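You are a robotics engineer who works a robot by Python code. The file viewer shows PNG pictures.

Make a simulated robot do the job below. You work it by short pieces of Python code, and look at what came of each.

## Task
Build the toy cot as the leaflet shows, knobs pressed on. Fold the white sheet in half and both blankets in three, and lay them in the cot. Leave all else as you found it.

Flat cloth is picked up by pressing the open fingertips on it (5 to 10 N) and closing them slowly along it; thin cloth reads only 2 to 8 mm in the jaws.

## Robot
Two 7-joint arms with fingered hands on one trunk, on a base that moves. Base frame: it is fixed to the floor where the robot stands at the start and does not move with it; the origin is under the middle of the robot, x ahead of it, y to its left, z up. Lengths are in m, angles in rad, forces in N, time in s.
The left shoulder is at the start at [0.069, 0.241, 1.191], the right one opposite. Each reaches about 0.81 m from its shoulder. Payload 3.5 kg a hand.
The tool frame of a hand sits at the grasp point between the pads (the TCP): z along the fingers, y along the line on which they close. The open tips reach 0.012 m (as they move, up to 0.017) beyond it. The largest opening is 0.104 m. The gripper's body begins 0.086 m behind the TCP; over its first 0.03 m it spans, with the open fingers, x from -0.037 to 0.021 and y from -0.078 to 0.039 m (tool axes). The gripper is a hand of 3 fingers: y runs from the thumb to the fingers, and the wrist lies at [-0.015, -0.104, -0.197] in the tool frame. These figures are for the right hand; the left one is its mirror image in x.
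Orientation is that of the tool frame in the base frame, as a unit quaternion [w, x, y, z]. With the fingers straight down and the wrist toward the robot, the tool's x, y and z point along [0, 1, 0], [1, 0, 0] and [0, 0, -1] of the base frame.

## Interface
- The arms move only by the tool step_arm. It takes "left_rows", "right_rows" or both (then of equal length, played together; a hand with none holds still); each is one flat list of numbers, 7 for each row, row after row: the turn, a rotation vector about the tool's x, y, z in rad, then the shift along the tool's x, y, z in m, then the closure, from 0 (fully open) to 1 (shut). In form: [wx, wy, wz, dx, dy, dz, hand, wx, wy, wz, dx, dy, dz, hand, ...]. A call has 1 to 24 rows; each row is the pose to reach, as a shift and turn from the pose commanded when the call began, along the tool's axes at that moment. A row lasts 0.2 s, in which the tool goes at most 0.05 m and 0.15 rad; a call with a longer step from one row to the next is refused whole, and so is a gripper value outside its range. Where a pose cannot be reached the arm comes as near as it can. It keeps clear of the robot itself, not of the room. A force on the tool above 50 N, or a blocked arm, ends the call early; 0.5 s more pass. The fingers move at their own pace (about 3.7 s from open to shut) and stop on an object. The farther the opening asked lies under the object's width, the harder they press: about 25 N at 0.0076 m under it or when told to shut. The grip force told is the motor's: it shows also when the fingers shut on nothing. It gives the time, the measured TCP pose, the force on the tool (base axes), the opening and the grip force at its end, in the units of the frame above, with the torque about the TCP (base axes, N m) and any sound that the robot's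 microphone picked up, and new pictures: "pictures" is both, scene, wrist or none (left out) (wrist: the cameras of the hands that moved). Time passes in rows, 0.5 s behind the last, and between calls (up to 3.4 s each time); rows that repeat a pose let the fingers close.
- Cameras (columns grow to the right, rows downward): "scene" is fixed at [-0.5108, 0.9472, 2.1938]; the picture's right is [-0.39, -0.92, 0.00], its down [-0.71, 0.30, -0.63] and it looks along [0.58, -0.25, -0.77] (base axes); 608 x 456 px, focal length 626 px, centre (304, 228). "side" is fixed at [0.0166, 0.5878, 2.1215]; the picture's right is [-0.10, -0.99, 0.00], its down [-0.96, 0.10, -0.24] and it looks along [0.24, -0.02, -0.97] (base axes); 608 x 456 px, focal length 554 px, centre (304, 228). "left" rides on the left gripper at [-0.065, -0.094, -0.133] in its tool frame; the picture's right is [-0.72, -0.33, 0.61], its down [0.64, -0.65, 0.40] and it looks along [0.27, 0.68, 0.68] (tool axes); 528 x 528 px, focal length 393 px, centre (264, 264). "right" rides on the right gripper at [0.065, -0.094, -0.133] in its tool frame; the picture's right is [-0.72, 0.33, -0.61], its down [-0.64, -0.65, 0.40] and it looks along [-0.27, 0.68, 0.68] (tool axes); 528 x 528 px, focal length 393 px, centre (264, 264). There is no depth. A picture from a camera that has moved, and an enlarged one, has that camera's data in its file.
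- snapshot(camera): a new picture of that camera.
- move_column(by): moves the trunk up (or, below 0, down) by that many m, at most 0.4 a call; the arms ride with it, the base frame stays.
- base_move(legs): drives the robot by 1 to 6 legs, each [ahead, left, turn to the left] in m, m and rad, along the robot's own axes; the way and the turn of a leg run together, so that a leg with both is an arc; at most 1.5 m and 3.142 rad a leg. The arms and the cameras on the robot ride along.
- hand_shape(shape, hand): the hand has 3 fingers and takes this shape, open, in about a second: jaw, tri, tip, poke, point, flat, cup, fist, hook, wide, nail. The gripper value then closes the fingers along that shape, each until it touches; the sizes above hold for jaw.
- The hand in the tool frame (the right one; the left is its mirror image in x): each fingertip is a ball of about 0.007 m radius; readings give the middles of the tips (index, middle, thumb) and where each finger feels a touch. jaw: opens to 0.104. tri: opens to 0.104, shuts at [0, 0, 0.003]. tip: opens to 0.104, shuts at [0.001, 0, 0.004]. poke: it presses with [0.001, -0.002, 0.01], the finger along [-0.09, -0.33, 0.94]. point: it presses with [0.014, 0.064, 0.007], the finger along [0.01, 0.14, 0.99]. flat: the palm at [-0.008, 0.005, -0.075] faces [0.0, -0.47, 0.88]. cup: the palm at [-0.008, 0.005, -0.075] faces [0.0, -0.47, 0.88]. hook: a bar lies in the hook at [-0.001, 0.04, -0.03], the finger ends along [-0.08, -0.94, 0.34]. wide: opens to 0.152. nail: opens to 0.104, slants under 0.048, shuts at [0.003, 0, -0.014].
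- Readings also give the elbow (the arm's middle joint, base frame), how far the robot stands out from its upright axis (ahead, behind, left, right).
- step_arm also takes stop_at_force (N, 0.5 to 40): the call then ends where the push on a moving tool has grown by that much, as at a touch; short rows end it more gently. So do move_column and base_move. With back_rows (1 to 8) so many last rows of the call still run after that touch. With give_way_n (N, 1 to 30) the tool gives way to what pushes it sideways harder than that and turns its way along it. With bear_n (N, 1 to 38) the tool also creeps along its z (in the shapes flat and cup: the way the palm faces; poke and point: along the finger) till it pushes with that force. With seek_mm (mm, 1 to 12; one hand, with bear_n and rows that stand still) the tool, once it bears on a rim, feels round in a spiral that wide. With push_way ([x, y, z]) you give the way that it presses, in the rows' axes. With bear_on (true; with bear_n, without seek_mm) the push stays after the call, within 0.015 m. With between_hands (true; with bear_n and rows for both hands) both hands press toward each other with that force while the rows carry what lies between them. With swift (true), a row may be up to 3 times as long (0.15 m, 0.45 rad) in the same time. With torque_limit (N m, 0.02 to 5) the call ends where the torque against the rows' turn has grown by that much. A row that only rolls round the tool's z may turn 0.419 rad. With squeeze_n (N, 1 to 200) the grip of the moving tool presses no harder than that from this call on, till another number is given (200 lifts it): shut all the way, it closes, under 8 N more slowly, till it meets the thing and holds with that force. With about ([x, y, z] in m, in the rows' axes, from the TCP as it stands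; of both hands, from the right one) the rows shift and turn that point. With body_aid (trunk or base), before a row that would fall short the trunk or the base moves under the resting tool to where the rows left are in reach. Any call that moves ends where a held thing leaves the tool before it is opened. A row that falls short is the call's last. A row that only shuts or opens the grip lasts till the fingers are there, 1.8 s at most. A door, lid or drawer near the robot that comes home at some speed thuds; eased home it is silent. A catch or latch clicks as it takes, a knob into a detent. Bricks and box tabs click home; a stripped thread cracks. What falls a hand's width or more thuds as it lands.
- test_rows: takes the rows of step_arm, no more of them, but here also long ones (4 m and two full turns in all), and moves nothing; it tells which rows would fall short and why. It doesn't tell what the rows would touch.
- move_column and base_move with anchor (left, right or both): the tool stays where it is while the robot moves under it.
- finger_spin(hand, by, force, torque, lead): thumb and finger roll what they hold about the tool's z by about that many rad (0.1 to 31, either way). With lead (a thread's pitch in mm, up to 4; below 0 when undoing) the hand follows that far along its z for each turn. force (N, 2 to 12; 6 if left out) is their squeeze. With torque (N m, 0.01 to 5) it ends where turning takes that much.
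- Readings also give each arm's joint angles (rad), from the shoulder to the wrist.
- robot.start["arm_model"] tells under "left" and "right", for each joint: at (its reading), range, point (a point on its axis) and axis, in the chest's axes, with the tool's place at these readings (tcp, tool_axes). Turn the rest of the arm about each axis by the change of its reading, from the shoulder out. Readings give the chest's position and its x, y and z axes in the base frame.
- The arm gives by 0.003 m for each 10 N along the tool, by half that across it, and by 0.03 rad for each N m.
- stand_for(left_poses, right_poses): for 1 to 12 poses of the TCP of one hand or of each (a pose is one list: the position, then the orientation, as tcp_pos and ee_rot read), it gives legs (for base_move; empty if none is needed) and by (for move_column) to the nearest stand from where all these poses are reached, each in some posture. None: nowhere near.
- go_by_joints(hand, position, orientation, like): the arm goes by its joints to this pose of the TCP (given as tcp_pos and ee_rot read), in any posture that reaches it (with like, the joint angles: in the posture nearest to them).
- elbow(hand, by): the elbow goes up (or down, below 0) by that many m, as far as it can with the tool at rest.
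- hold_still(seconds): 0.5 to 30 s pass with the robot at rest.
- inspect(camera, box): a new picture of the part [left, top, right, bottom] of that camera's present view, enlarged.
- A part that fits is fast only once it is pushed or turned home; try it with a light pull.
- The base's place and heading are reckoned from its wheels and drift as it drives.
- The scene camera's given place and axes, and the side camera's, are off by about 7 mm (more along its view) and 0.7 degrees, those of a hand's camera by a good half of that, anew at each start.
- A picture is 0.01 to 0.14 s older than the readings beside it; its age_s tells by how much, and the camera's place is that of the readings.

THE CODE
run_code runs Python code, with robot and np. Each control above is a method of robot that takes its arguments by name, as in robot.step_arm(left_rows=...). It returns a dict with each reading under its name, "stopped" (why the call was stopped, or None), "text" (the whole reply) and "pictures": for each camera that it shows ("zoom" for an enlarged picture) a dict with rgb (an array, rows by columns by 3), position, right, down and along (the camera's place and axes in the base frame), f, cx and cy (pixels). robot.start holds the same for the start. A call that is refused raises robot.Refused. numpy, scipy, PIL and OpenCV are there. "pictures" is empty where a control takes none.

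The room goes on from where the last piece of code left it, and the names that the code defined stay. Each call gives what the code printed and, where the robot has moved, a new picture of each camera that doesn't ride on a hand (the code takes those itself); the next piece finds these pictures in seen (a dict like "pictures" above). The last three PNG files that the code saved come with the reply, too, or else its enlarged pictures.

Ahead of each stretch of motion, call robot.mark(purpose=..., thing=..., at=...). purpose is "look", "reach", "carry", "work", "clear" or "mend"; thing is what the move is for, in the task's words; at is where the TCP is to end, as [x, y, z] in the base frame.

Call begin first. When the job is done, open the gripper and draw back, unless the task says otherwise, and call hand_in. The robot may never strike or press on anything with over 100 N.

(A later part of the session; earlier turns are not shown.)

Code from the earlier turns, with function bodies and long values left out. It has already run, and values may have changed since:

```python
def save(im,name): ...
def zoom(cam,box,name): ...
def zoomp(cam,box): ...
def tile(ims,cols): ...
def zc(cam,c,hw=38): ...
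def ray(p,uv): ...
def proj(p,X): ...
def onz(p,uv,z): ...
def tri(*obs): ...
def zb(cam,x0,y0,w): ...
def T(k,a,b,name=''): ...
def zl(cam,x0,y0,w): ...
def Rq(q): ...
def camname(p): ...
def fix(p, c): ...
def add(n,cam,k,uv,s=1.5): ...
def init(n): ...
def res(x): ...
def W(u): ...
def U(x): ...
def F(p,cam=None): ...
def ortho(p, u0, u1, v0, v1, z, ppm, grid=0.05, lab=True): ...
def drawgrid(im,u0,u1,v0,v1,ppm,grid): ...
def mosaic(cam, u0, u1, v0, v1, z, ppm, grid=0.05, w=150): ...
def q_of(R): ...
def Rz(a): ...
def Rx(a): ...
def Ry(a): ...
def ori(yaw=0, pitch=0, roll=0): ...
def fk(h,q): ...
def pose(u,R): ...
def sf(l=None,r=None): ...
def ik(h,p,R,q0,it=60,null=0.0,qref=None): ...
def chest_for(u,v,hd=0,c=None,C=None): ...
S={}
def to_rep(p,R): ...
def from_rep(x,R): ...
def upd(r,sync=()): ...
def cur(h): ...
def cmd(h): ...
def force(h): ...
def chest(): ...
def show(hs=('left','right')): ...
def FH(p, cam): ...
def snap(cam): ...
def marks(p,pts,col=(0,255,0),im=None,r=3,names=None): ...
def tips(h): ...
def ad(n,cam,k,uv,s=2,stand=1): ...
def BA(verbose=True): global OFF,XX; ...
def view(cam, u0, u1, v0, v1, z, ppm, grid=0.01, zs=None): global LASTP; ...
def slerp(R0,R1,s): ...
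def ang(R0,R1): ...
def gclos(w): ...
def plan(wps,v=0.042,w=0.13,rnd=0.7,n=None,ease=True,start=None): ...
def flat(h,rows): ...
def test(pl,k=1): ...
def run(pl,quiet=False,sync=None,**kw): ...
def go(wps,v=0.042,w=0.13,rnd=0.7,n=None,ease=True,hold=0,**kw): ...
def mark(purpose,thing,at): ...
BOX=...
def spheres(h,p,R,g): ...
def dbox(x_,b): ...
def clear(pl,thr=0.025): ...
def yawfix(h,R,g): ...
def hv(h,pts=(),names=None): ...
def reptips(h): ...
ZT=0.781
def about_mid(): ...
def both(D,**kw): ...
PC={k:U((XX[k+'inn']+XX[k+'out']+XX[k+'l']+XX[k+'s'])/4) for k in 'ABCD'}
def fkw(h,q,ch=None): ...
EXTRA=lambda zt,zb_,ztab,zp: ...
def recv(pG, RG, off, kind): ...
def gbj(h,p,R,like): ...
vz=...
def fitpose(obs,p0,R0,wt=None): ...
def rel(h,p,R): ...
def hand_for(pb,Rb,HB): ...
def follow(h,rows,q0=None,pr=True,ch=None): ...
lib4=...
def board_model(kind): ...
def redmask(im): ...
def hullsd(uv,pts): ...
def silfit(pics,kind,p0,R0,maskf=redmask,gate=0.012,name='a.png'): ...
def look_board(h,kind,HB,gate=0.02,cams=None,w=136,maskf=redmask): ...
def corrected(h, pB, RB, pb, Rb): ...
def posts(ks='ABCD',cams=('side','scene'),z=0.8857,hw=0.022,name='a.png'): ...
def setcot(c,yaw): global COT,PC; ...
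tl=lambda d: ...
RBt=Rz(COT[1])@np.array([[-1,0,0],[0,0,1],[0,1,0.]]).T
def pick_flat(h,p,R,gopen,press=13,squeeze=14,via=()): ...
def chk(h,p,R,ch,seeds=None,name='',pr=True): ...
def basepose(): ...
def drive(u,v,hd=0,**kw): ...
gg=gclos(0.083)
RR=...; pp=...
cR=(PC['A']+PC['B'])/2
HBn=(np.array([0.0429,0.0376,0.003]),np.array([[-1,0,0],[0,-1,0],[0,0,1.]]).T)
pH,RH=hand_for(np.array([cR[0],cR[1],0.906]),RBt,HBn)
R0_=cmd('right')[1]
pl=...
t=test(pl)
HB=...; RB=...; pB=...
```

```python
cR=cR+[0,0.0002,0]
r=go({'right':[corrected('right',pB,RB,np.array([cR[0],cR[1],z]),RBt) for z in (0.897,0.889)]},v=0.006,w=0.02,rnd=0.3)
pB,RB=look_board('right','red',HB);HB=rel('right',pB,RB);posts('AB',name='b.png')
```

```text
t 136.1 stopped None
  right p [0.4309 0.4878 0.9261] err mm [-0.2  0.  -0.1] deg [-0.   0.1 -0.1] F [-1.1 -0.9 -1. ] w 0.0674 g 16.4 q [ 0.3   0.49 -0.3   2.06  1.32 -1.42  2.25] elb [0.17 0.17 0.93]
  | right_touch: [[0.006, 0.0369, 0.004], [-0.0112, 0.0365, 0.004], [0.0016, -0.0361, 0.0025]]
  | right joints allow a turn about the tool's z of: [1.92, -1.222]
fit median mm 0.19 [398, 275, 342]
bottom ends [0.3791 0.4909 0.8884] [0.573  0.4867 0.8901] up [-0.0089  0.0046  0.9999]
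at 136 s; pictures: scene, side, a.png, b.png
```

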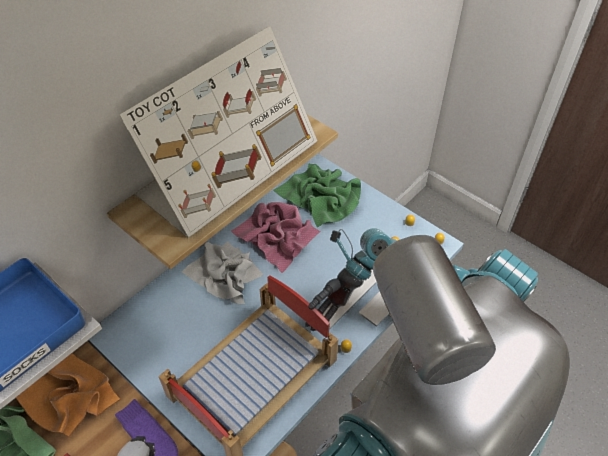

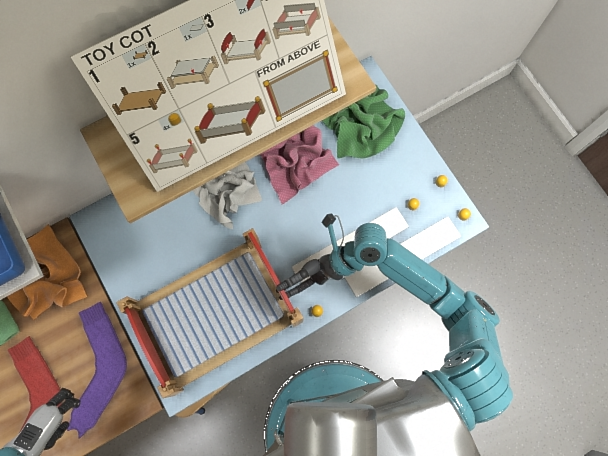

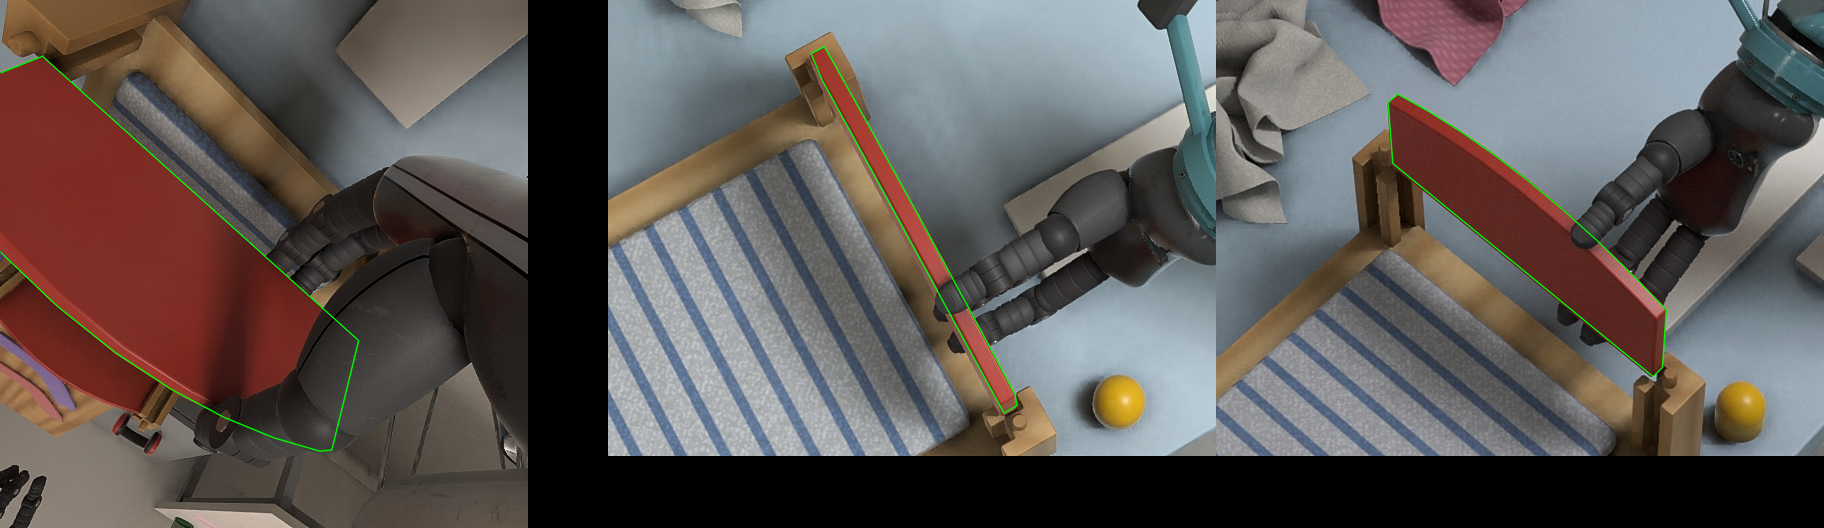

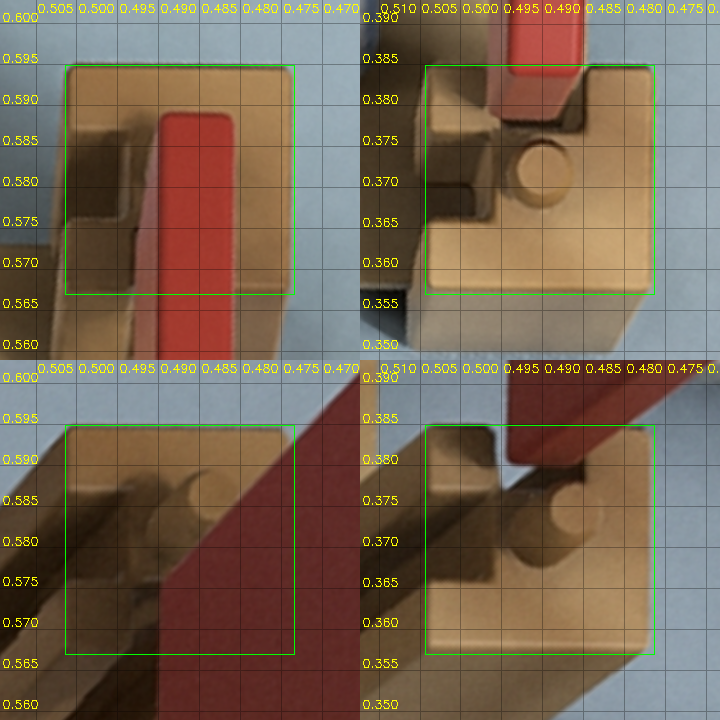

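```python
pc,Rc=cmd('right')
D=Rz(np.degrees(0.001/0.194))@Ry(0.4)
def moved(pc,Rc,about,D,d): return about+D@(pc-about)+np.array(d),D@Rc
w1_=moved(pc,Rc,pB,D,[0,-0.0009,-0.001]);w2_=(w1_[0]+[0,0,-0.009],w1_[1])
r=go({'right':[w1_,w2_]},v=[0.0006,0.003],rnd=0,ease=False,stop_at_force=3)
exec(lib4.replace('0.0037','0.0044').replace('0.097','0.0972'))
pB,RB=look_board('right','red',HB);posts('AB',name='b.png')
```

```text
t 137.7 stopped None
  right p [0.4314 0.4865 0.9168] err mm [ 0.1 -0.2  0.3] deg [ 0.  -0.2  0.2] F [-0.8 -1.6 -0.1] w 0.0674 g 16.4 q [ 0.3   0.49 -0.31  2.04  1.33 -1.41  2.21] elb [0.17 0.17 0.93]
  | right_touch: [[0.0063, 0.0374, 0.0037], [-0.0117, 0.0374, 0.0041], [-0.0006, -0.0366, 0.0035]]
  | right joints allow a turn about the tool's z of: [1.92, -1.222]
fit median mm 0.23 [333, 273, 354]
bottom ends [0.3788 0.4888 0.8796] [0.5727 0.4863 0.8817] up [-0.0108  0.0218  0.9997]
at 138 s; pictures: scene, side, a.png, b.png
```

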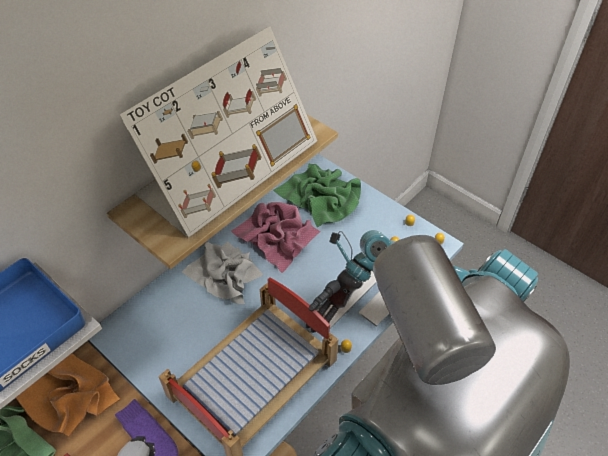

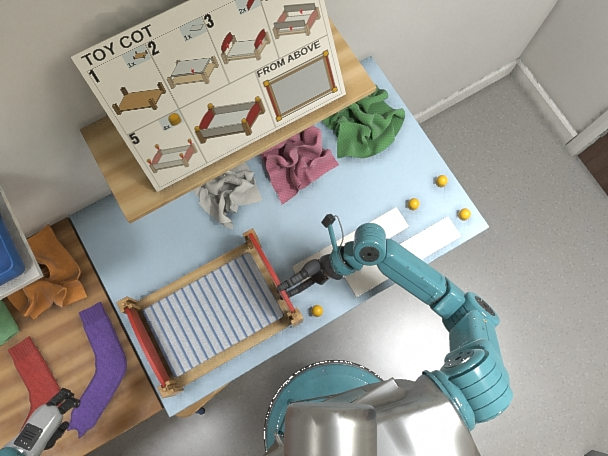

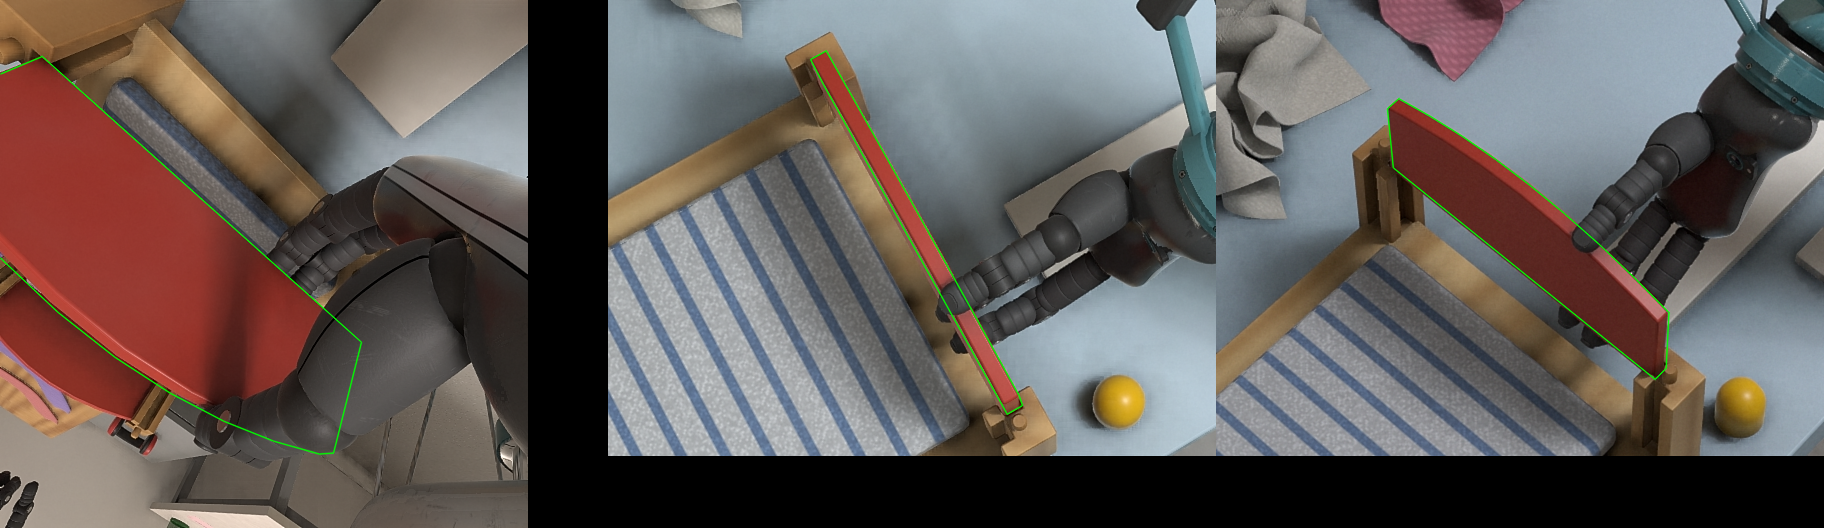

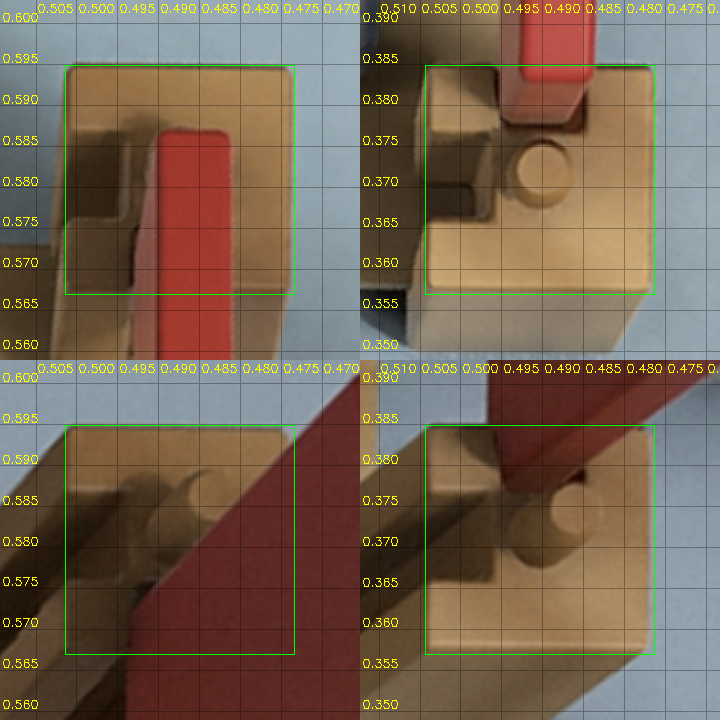

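```python
pc,Rc=cmd('right')
r=go({'right':[(pc+[0,-0.0002,-0.042],)]},v=0.005,ease=False,stop_at_force=4)
save(tile([hv('right'),vz('scene',pB,136)['rgb']],2),'a.png')
```

```text
t 140.2 stopped stopped in row 9 (right hand): the force on the tool changed by as much as was asked; the commanded pose now lies on the row's line, as far along as the tool got
  right p [0.4312 0.4862 0.8801] err mm [0. 0. 0.] deg [0. 0. 0.] F [-1.7 -1.8  0.6] w 0.0668 g 16.0 q [ 0.26  0.48 -0.33  1.95  1.31 -1.36  2.1 ] elb [0.16 0.17 0.92]
  | right_touch: [[0.0061, 0.0375, 0.0041], [-0.0109, 0.0359, 0.004], [-0.0003, -0.0371, 0.0033]]
  | right joints allow a turn about the tool's z of: [1.92, -1.222]
  | stopped in row 9 (right hand): the force on the tool changed by as much as was asked; the commanded pose now lies on the row's line, as far along as the tool got
at 140 s; pictures: scene, side, a.png
```

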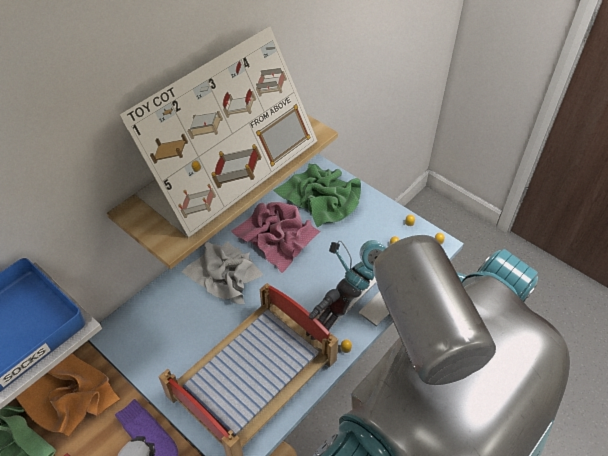

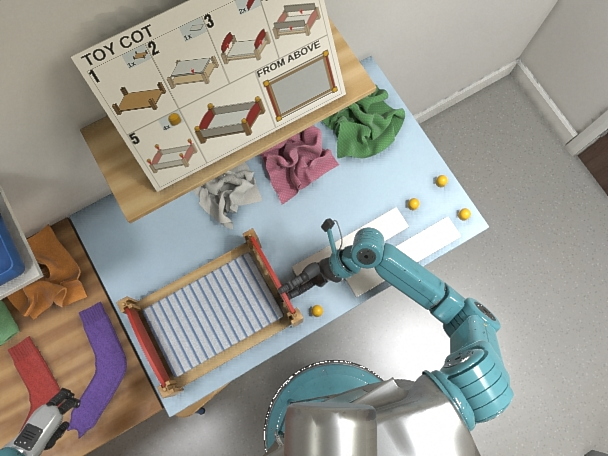

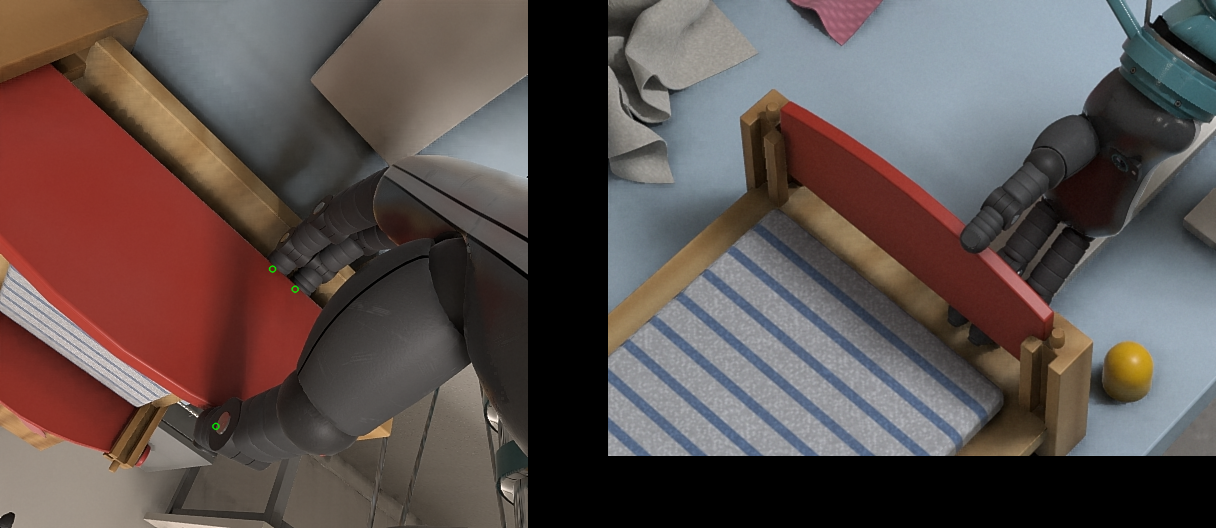

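```python
mark('clear','red end board',[0.43,0.42,0.89])
pc,Rc=cmd('right');gg=gclos(0.079)
r=go({'right':[(pc+[0,0,0.006],Rc,gg)]},n=2,ease=False,hold=1,quiet=True)
r=go({'right':[(pc+[0,-0.022,0.006],Rc,gg)]},v=0.008,quiet=True)
mark('reach','white side rail',[0.372,0.1835,0.792])
g70=gclos(0.069)
pl=plan({'right':[(pc+[0,-0.07,0.012],Rc,g70),([0.40,0.28,0.90],slerp(Rc,ori(0),0.55)),([0.375,0.19,0.85],ori(0)),([0.372,0.1835,0.808],ori(0))]},v=0.035,w=0.125)
clear(pl,0.03);t=test(pl)
if t.startswith('every'):
    run(pl);print(tips('right'))
    posts(name='b.png')
    save(tile([view(c,0.30,0.44,0.02,0.35,0.7885,2400,0.01) for c in ('side','right')],1),'a.png')
```

```text
rows 21 close: {('right', 'plate'): (0.0195, 'tip', 0), ('right', 'table'): (0.018, 'tip', 20)}
test: every row is in reach
right fingertips at the last pose, as now bent (base frame): [[0.291, 0.357, 0.804], [0.299, 0.342, 0.805], [0.208, 0.313, 0.805]]
t 147.2 stopped None
  right p [0.3706 0.1845 0.8073] err mm [-1.4  1.  -0.7] deg [ 0.   0.2 -0. ] F [-0.2  0.1  0.9] w 0.0694 g 0.0 q [-0.58  1.04  0.17  2.32  0.44 -0.92  0.74] elb [0.02 0.04 1.06]
  | right joints allow a turn about the tool's z of: [1.745, -0.524]
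[[0.4118 0.1904 0.8033]
 [0.4131 0.1738 0.8035]
 [0.3286 0.1844 0.8049]]
at 147 s; pictures: scene, side, b.png, a.png
```

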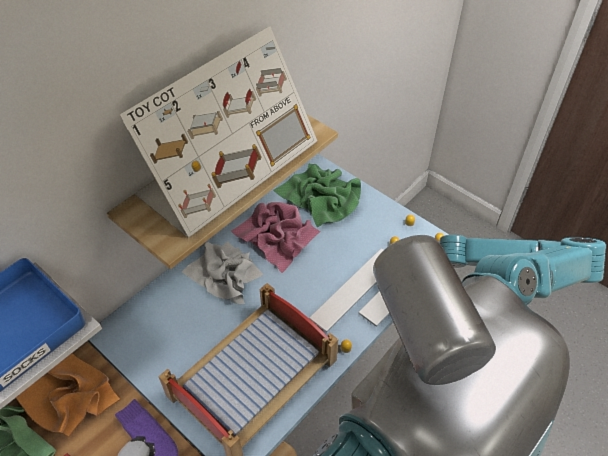

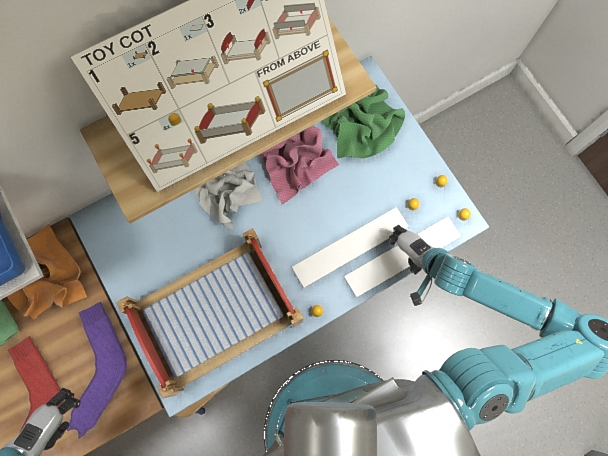

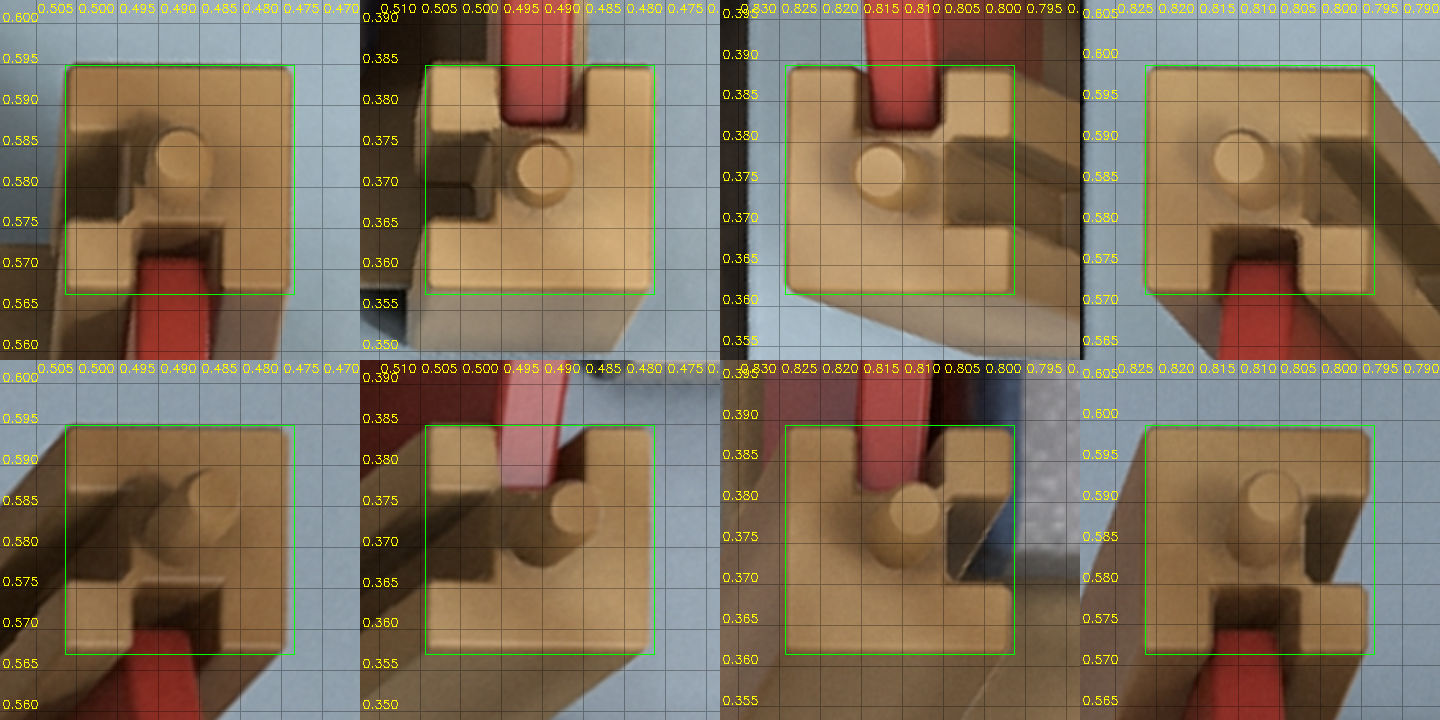

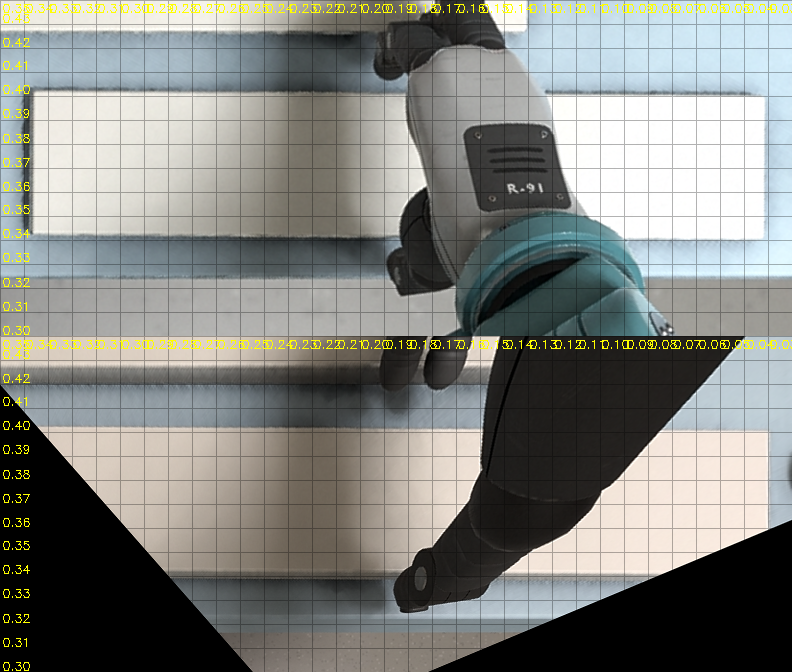

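```python
upd(S,('right',))
R=ori(-0.3)
r=go({'right':[([0.3695,0.1865,0.7928],R)]},v=0.006,ease=False,stop_at_force=3,quiet=True);print(tips('right'),S['stopped'])
mark('work','white side rail',[0.327,0.1865,0.793])
r=go({'right':[([0.3268,0.1865,0.7928],R)]},v=0.007);print(tips('right'))
save(tile([view(c,0.28,0.40,0.02,0.35,0.7885,3000,0.01) for c in ('side','right')],1),'a.png')
```

```text
[[0.4106 0.1916 0.7897]
 [0.4117 0.175  0.7899]
 [0.3273 0.1864 0.7913]] None
t 150.1 stopped None
  right p [0.3273 0.1865 0.7939] err mm [ 0.5 -0.   1.1] deg [ 0.1  0.1 -0.2] F [0.4 0.1 0.2] w 0.0695 g 0.0 q [-0.79  0.95  0.25  2.38  0.34 -0.84  0.73] elb [-0.02  0.06  1.07]
  | right joints allow a turn about the tool's z of: [1.745, -0.524]
[[0.3686 0.192  0.79  ]
 [0.3697 0.1754 0.7902]
 [0.2853 0.1867 0.7914]]
at 150 s; pictures: scene, side, a.png
```

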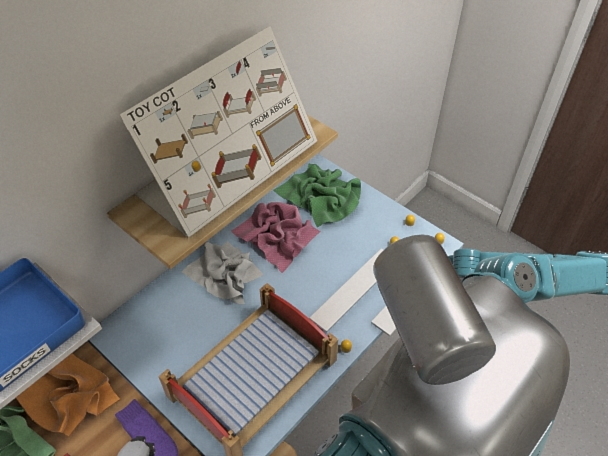

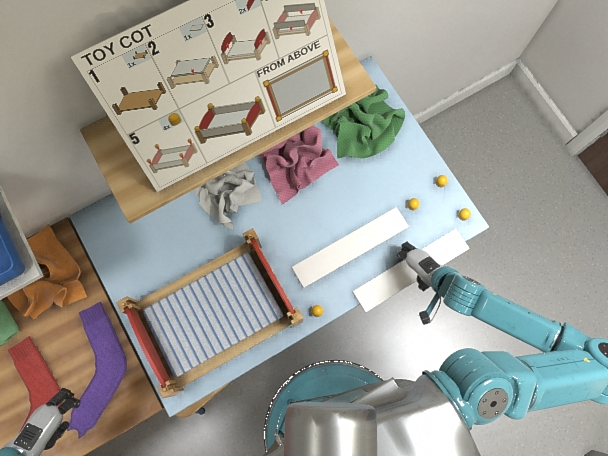

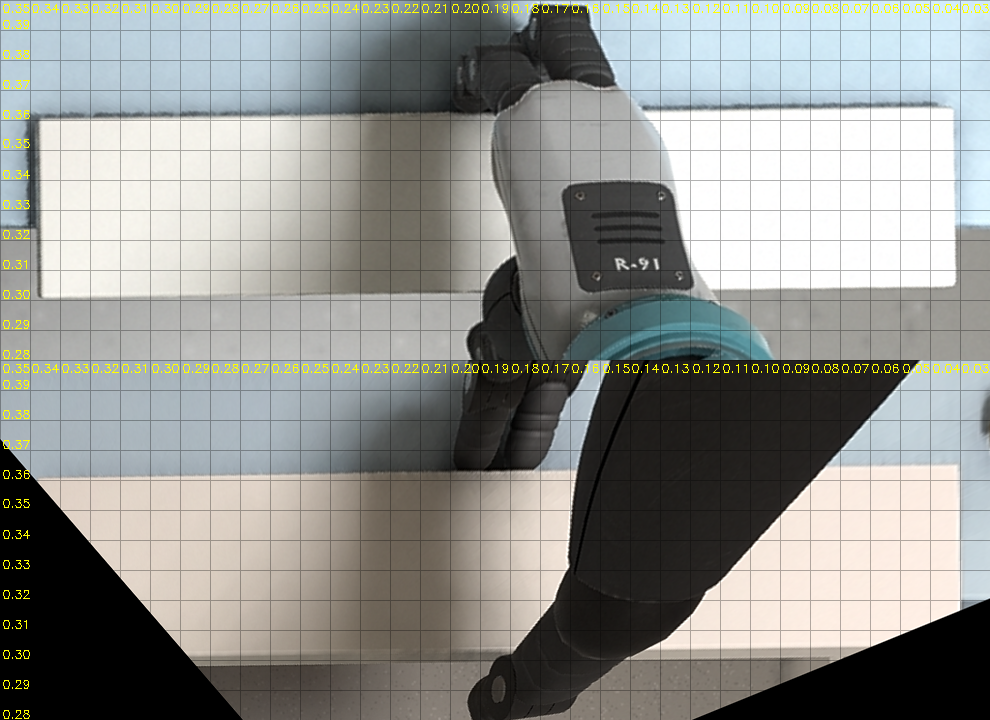

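```python
mark('reach','white side rail',[0.3125,0.186,0.788])
g36=gclos(0.034);Rp=ori(0.7,80)
pl0=plan({'right':[([0.3245,0.1865,0.7928],)]},n=1,ease=False)
stt={'right':pl0['right'][-1]}
pl=plan({'right':[([0.325,0.1865,0.815],ori(0,3)),([0.29,0.1865,0.818],ori(0,30),g36),([0.272,0.186,0.792],ori(0.7,70)),([0.285,0.186,0.7875],Rp),([0.298,0.186,0.7875],Rp)]},v=[0.012,0.02,0.02,0.012,0.01],w=0.13,rnd=0.5,start=stt)
pl['right']=pl0['right']*2+pl['right']
BOX['rail']=([0.300,0.03,0.781],[0.36,0.337,0.79]);BOX['table']=([0.325,-0.045,0.745],[0.9,1.6,ZT])
for p,R,g_ in pl['right']: print(np.round(min(dbox(c_,BOX['rail'])-r_ for n,c_,r_ in spheres('right',p,R,g_)),3),end=' ')
del BOX['rail']
t=test(pl);o=follow('right',pl['right'])
if t.startswith('every'):
    run(pl);print(tips('right'))
    save(tile([hv('right',[[0.30,v,z] for v in (0.15,0.186,0.22) for z in (0.781,0.7895)]),view('side',0.24,0.40,0.02,0.35,0.7885,3000,0.01)],2),'a.png')
```

```text
-0.001 -0.001 0.0 0.01 0.013 0.015 0.019 0.024 0.025 0.025 0.024 0.022 0.022 0.019 0.015 0.012 0.011 test: every row is in reach
right fingertips at the last pose, as now bent (base frame): [[0.192, 0.314, 0.828], [0.2, 0.299, 0.829], [0.181, 0.302, 0.746]]
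right q..,err,elbow
[[-0.79  0.9   0.26  2.38  0.35 -0.84  0.67  0.   -0.03  0.06  1.06]
 [-0.83  0.67  0.38  2.44  0.4  -0.79  0.43  0.   -0.07  0.11  1.04]
 [-1.05  0.35  0.32  2.22  0.33  0.17  0.15  0.   -0.15  0.19  1.06]
 [-0.8   0.26  0.19  1.66  0.17  1.03  0.2   0.   -0.12  0.22  1.  ]
 [-0.55  0.24  0.15  1.33  0.15  1.37  0.21  0.   -0.06  0.23  0.95]]
t 154.0 stopped None
  right p [0.2984 0.1854 0.7882] err mm [ 0.4 -0.6  0.7] deg [ 0.1 -0.  -0.3] F [-1.1 -0.5  0.8] w 0.0342 g 0.1 q [-0.55  0.2   0.19  1.33  0.1   1.36  0.24] elb [-0.06  0.24  0.95]
  | right joints allow a turn about the tool's z of: [1.571, -2.443]
[[0.3061 0.1917 0.8111]
 [0.3068 0.1751 0.8112]
 [0.2967 0.186  0.7632]]
at 154 s; pictures: scene, side, a.png
```

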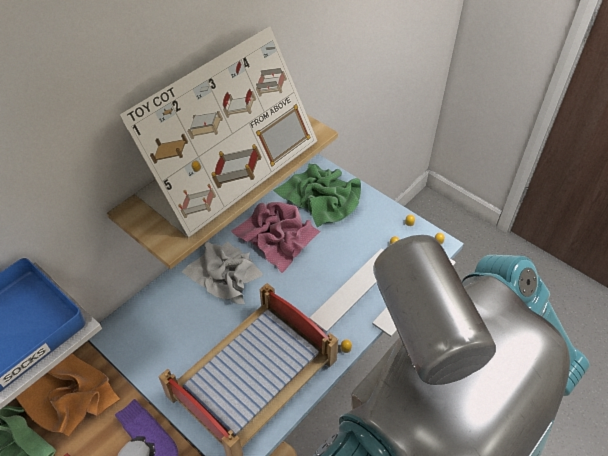

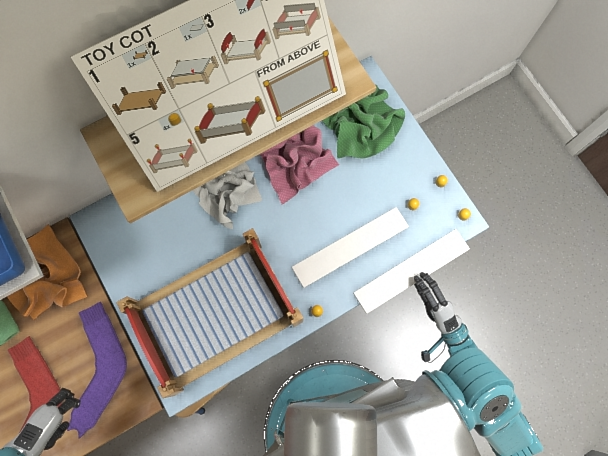

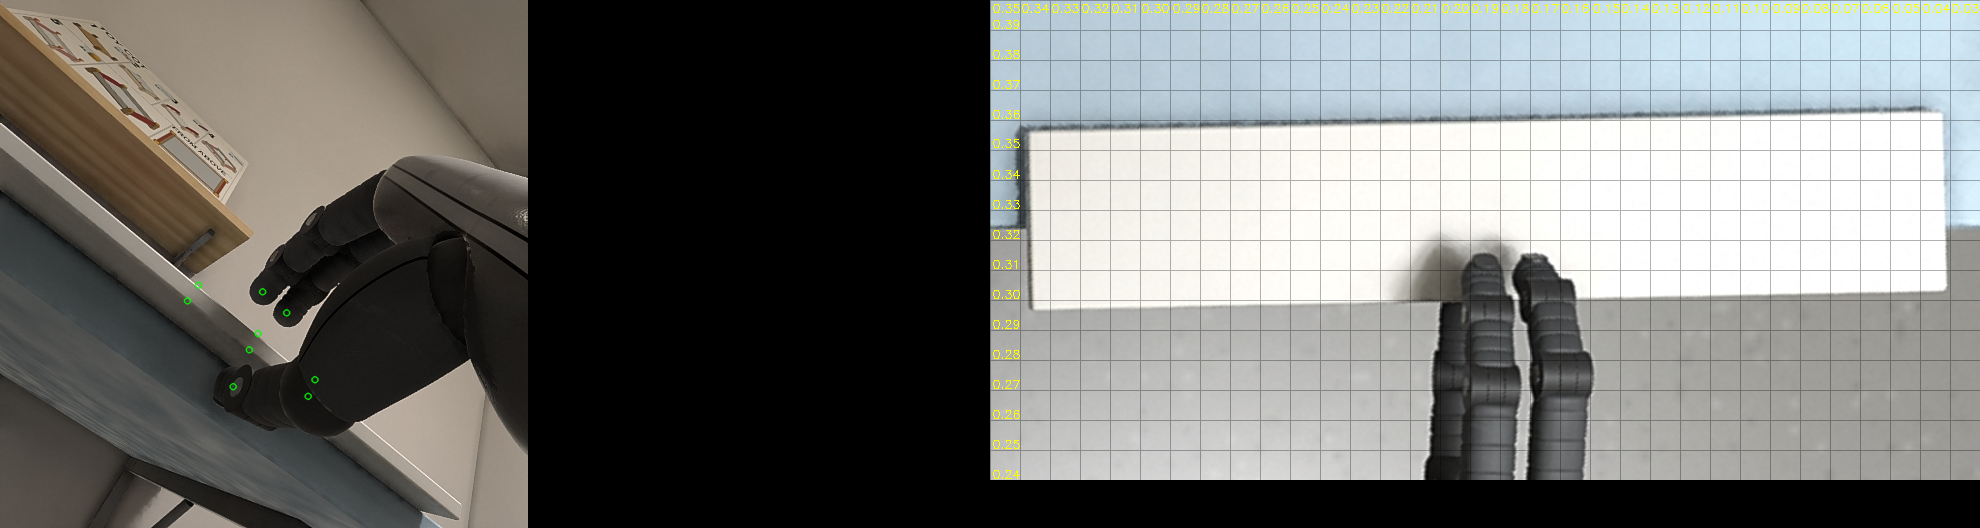

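```python
Rp=ori(1.1,80)
r=go({'right':[([0.3125,0.186,0.7872],Rp)]},v=0.006,ease=False,stop_at_force=3,quiet=True);print(S['stopped'])
pp,RR=cmd('right')
r=run({'right':[(pp,RR,1.0)]*2},squeeze_n=14);print(tips('right'),S['right_fingertips'])
save(tile([hv('right'),view('side',0.24,0.40,0.02,0.35,0.7885,2000,0.01)],2),'a.png')
```

```text
None
t 157.4 stopped None
  right p [0.3128 0.1858 0.7884] err mm [ 0.3 -0.2  1.2] deg [ 0.1 -0.1 -0.2] F [-1.  -0.4  2.9] w 0.0017 g 13.6 q [-0.52  0.21  0.19  1.33  0.1   1.33  0.24] elb [-0.06  0.23  0.94]
  | left_mean force: [-0.63, -0.08, -1.13]
  | right_mean force: [-0.67, -1.03, 1.6]
  | right_touch: [[0.0064, 0.0006, 0.0035], [-0.0112, 0.001, 0.0056], [0.0002, -0.0081, 0.0017]]
  | right joints allow a turn about the tool's z of: [1.571, -2.443]
[[0.3177 0.1913 0.7935]
 [0.3186 0.1748 0.7933]
 [0.3135 0.1858 0.7749]] [[0.0054, 0.0058, 0.0041], [-0.0111, 0.0058, 0.0047], [-0.0001, -0.0132, 0.003]]
at 157 s; pictures: scene, side, a.png
```

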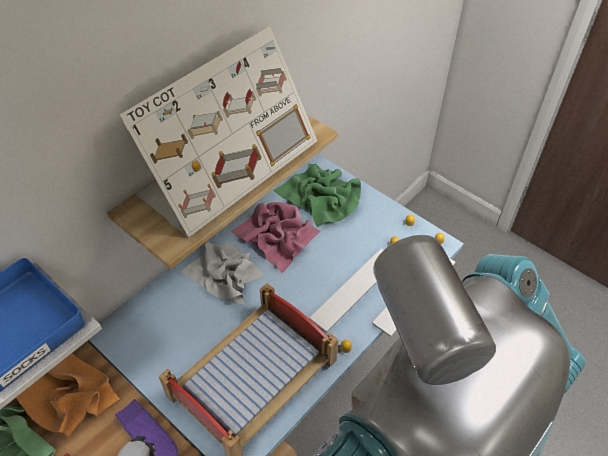

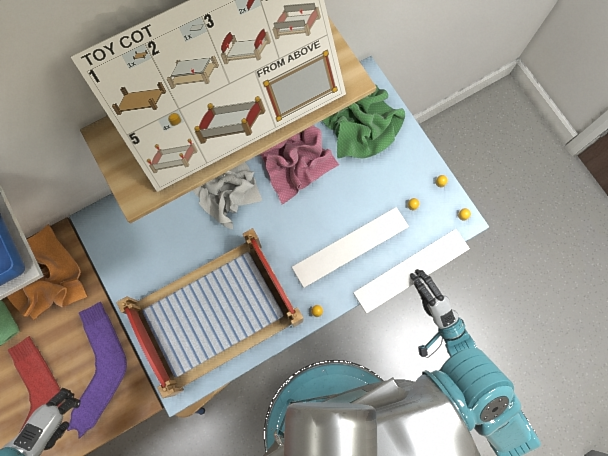

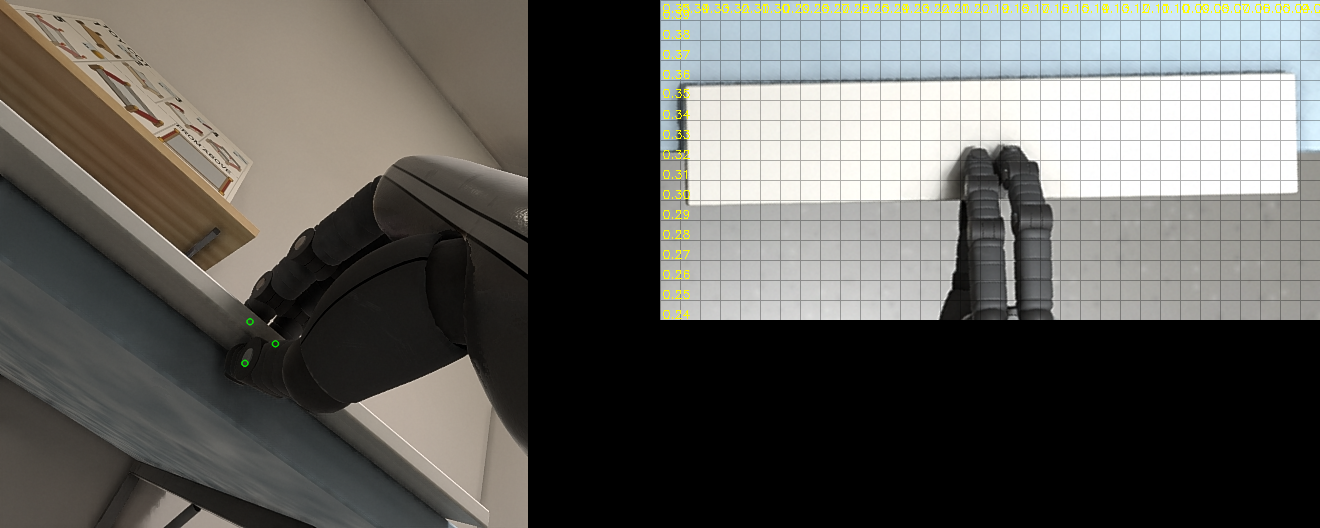

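```python
cF=(PC['A']+PC['D'])/2
mark('carry','white side rail',[cF[0],cF[1],0.868])
Rf=ori(COT[1],5)
pl=plan({'right':[([0.318,0.186,0.815],ori(1,76)),([0.37,0.19,0.86],ori(0,52)),([0.45,0.26,0.965],ori(0,20)),([0.53,0.45,0.985],Rf),([cF[0],cF[1],0.975],Rf)]},v=[0.012,0.025,0.035,0.035,0.035],w=0.11)
clear(pl,0.03);t=test(pl);o=follow('right',pl['right'])
if t.startswith('every'):
    run(pl);print(S['right_fingertips'])
    c_=cur('right')[0]+[0,0,-0.02]
    A1=vz('side',c_,184);B1=vz('scene',c_,184);R2=FH(snap('right'),'right')
    save(tile([R2['rgb'],A1['rgb'],B1['rgb']],3),'a.png')
```

```text
rows 25 close: {('right', 'table'): (0.0044, 'tip', 0)}
test: right hand would fall short: row 6, 7, 8, 9, 10, 11, 12, 13 (row 6: joint 4 at its end (1 is at the shoulder); short by 0.042 m and 0.157 rad; another posture of the arm reaches the last pose; with body_aid the robot looks for a place from which the rows are in reach)
right fingertips at the last pose, as now bent (base frame): [[0.259, 0.85, 0.973], [0.266, 0.834, 0.972], [0.244, 0.837, 0.972]]
right q..,err,elbow
[[-0.53  0.22  0.19  1.36  0.1   1.31  0.24  0.   -0.06  0.23  0.94]
 [-0.78  0.29  0.3   2.17  0.15  0.26  0.27  0.   -0.11  0.21  1.  ]
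 [ 0.14  0.57 -0.05  2.49  0.27 -1.55  0.51  0.05  0.13  0.14  0.94]
 [ 0.93  0.22 -0.78  2.04  0.2  -1.93  0.87  0.    0.33  0.26  1.  ]
 [ 1.33 -0.15 -1.2   1.34  0.38 -1.65  1.22  0.    0.38  0.38  1.09]]
at 157 s; pictures: scene, side
```

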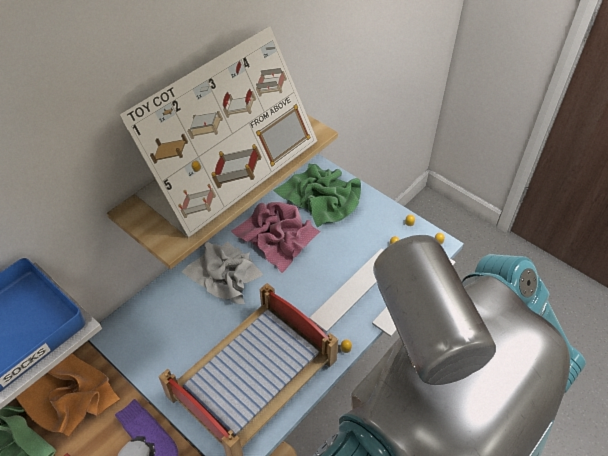

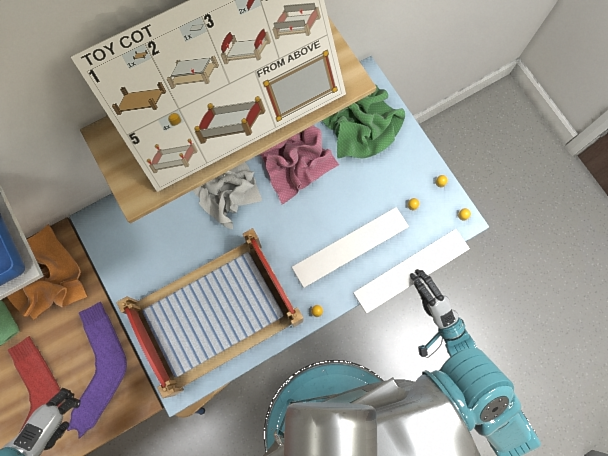

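```python
pl=plan({'right':[([0.32,0.186,0.815],ori(1,77)),([0.42,0.19,0.86],ori(0,58)),([0.525,0.22,0.915],ori(0,26)),([0.565,0.31,0.975],ori(0,10)),([cF[0],cF[1],0.975],Rf)]},v=[0.012,0.028,0.035,0.035,0.035],w=0.11)
clear(pl,0.03);t=test(pl);o=follow('right',pl['right'])
if t.startswith('every'):
    run(pl);print(S['right_fingertips'])
    c_=cur('right')[0]+[0,0,-0.02]
    A1=vz('side',c_,184);B1=vz('scene',c_,184);R2=FH(snap('right'),'right')
    save(tile([R2['rgb'],A1['rgb'],B1['rgb']],3),'a.png')
```

```text
rows 26 close: {('right', 'table'): (0.0041, 'tip', 0)}
test: every row is in reach
right fingertips at the last pose, as now bent (base frame): [[0.259, 0.85, 0.973], [0.266, 0.834, 0.972], [0.244, 0.837, 0.972]]
right q..,err,elbow
[[-0.57  0.22  0.19  1.44  0.11  1.24  0.24  0.   -0.07  0.23  0.95]
 [-0.55  0.34  0.25  2.13  0.18  0.07  0.24  0.   -0.06  0.2   0.96]
 [ 0.35  0.55 -0.12  2.24  0.31 -1.4   0.43  0.    0.18  0.15  0.95]
 [ 0.93  0.25 -0.77  1.94  0.19 -1.78  0.83  0.    0.33  0.25  1.  ]
 [ 1.31 -0.16 -1.17  1.34  0.34 -1.66  1.19  0.    0.37  0.38  1.09]]
t 163.6 stopped None
  right p [0.5843 0.6459 0.9755] err mm [ 1.2 -1.4  0.5] deg [ 0.2 -0.2 -0.2] F [-0.8 -0.1 -0.5] w 0.0032 g 13.6 q [ 1.31 -0.15 -1.17  1.34  0.34 -1.66  1.19] elb [0.37 0.38 1.09]
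  | right_touch: [[0.0059, 0.0004, 0.0033], [-0.0108, -0.0009, 0.0031], [-0.0018, -0.0089, 0.0034]]
  | right joints allow a turn about the tool's z of: [0.698, -1.92]
[[0.0061, 0.0048, 0.0038], [-0.0111, 0.0047, 0.0045], [-0.002, -0.0144, 0.0026]]
at 164 s; pictures: scene, side, a.png
```

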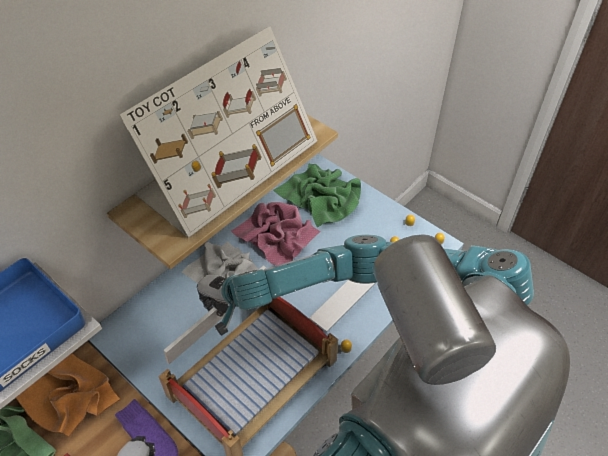

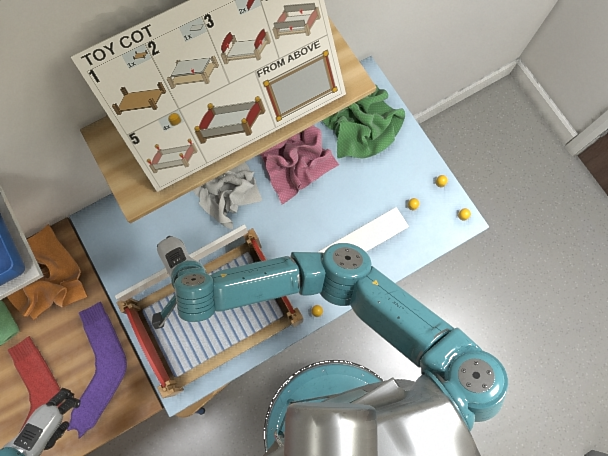

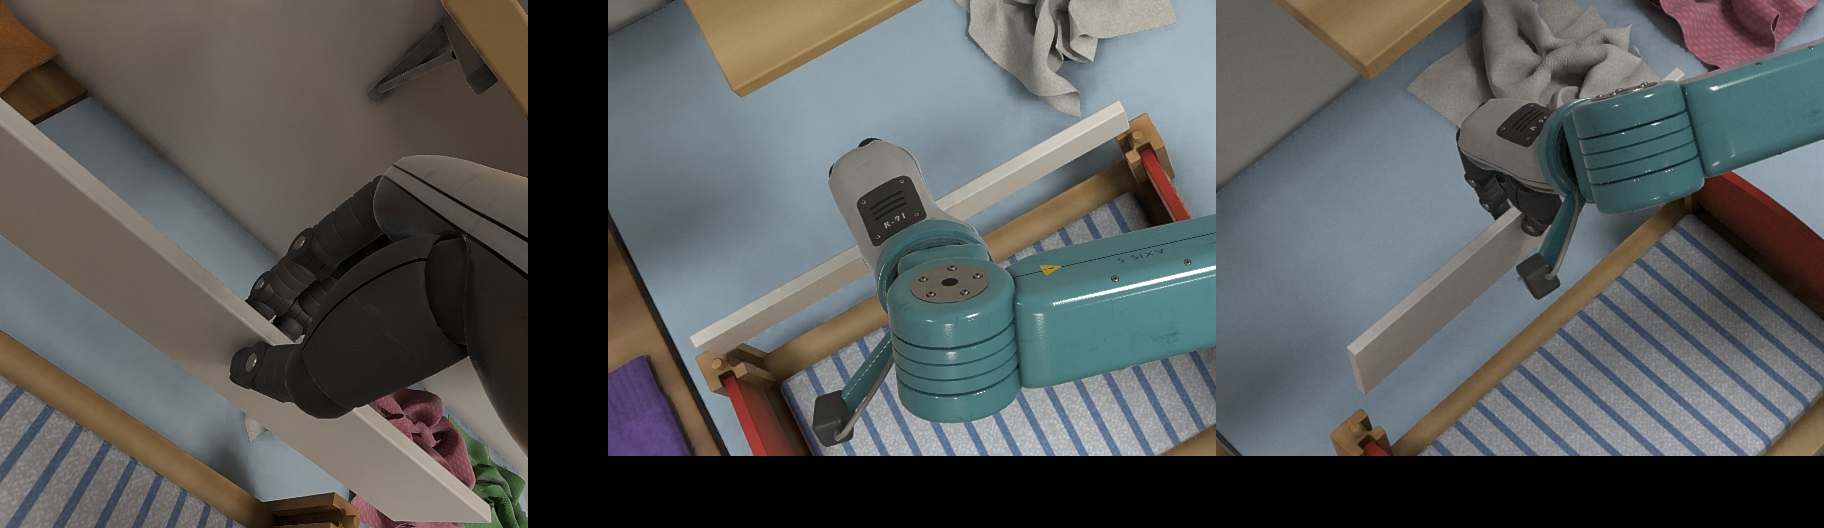

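```python
E={}
def ends(pl_,pr_,cams=('side','scene'),w=56,extra=()):
    ims=[]
    for c in cams:
        for n,x_ in (('L',pl_),('R',pr_)):
            E[c,n]=vz(c,x_,w);ims.append(E[c,n]['rgb'])
    for im in extra: ims.append(im)
    save(tile(ims,2),'a.png')
ends(c_+[0,0.14,0],c_+[0,-0.14,0]);E['right']=FH(zl('right',396,396,132),'right');save(E['right']['rgb'],'b.png')
```

```text
at 164 s; pictures: a.png, b.png
```

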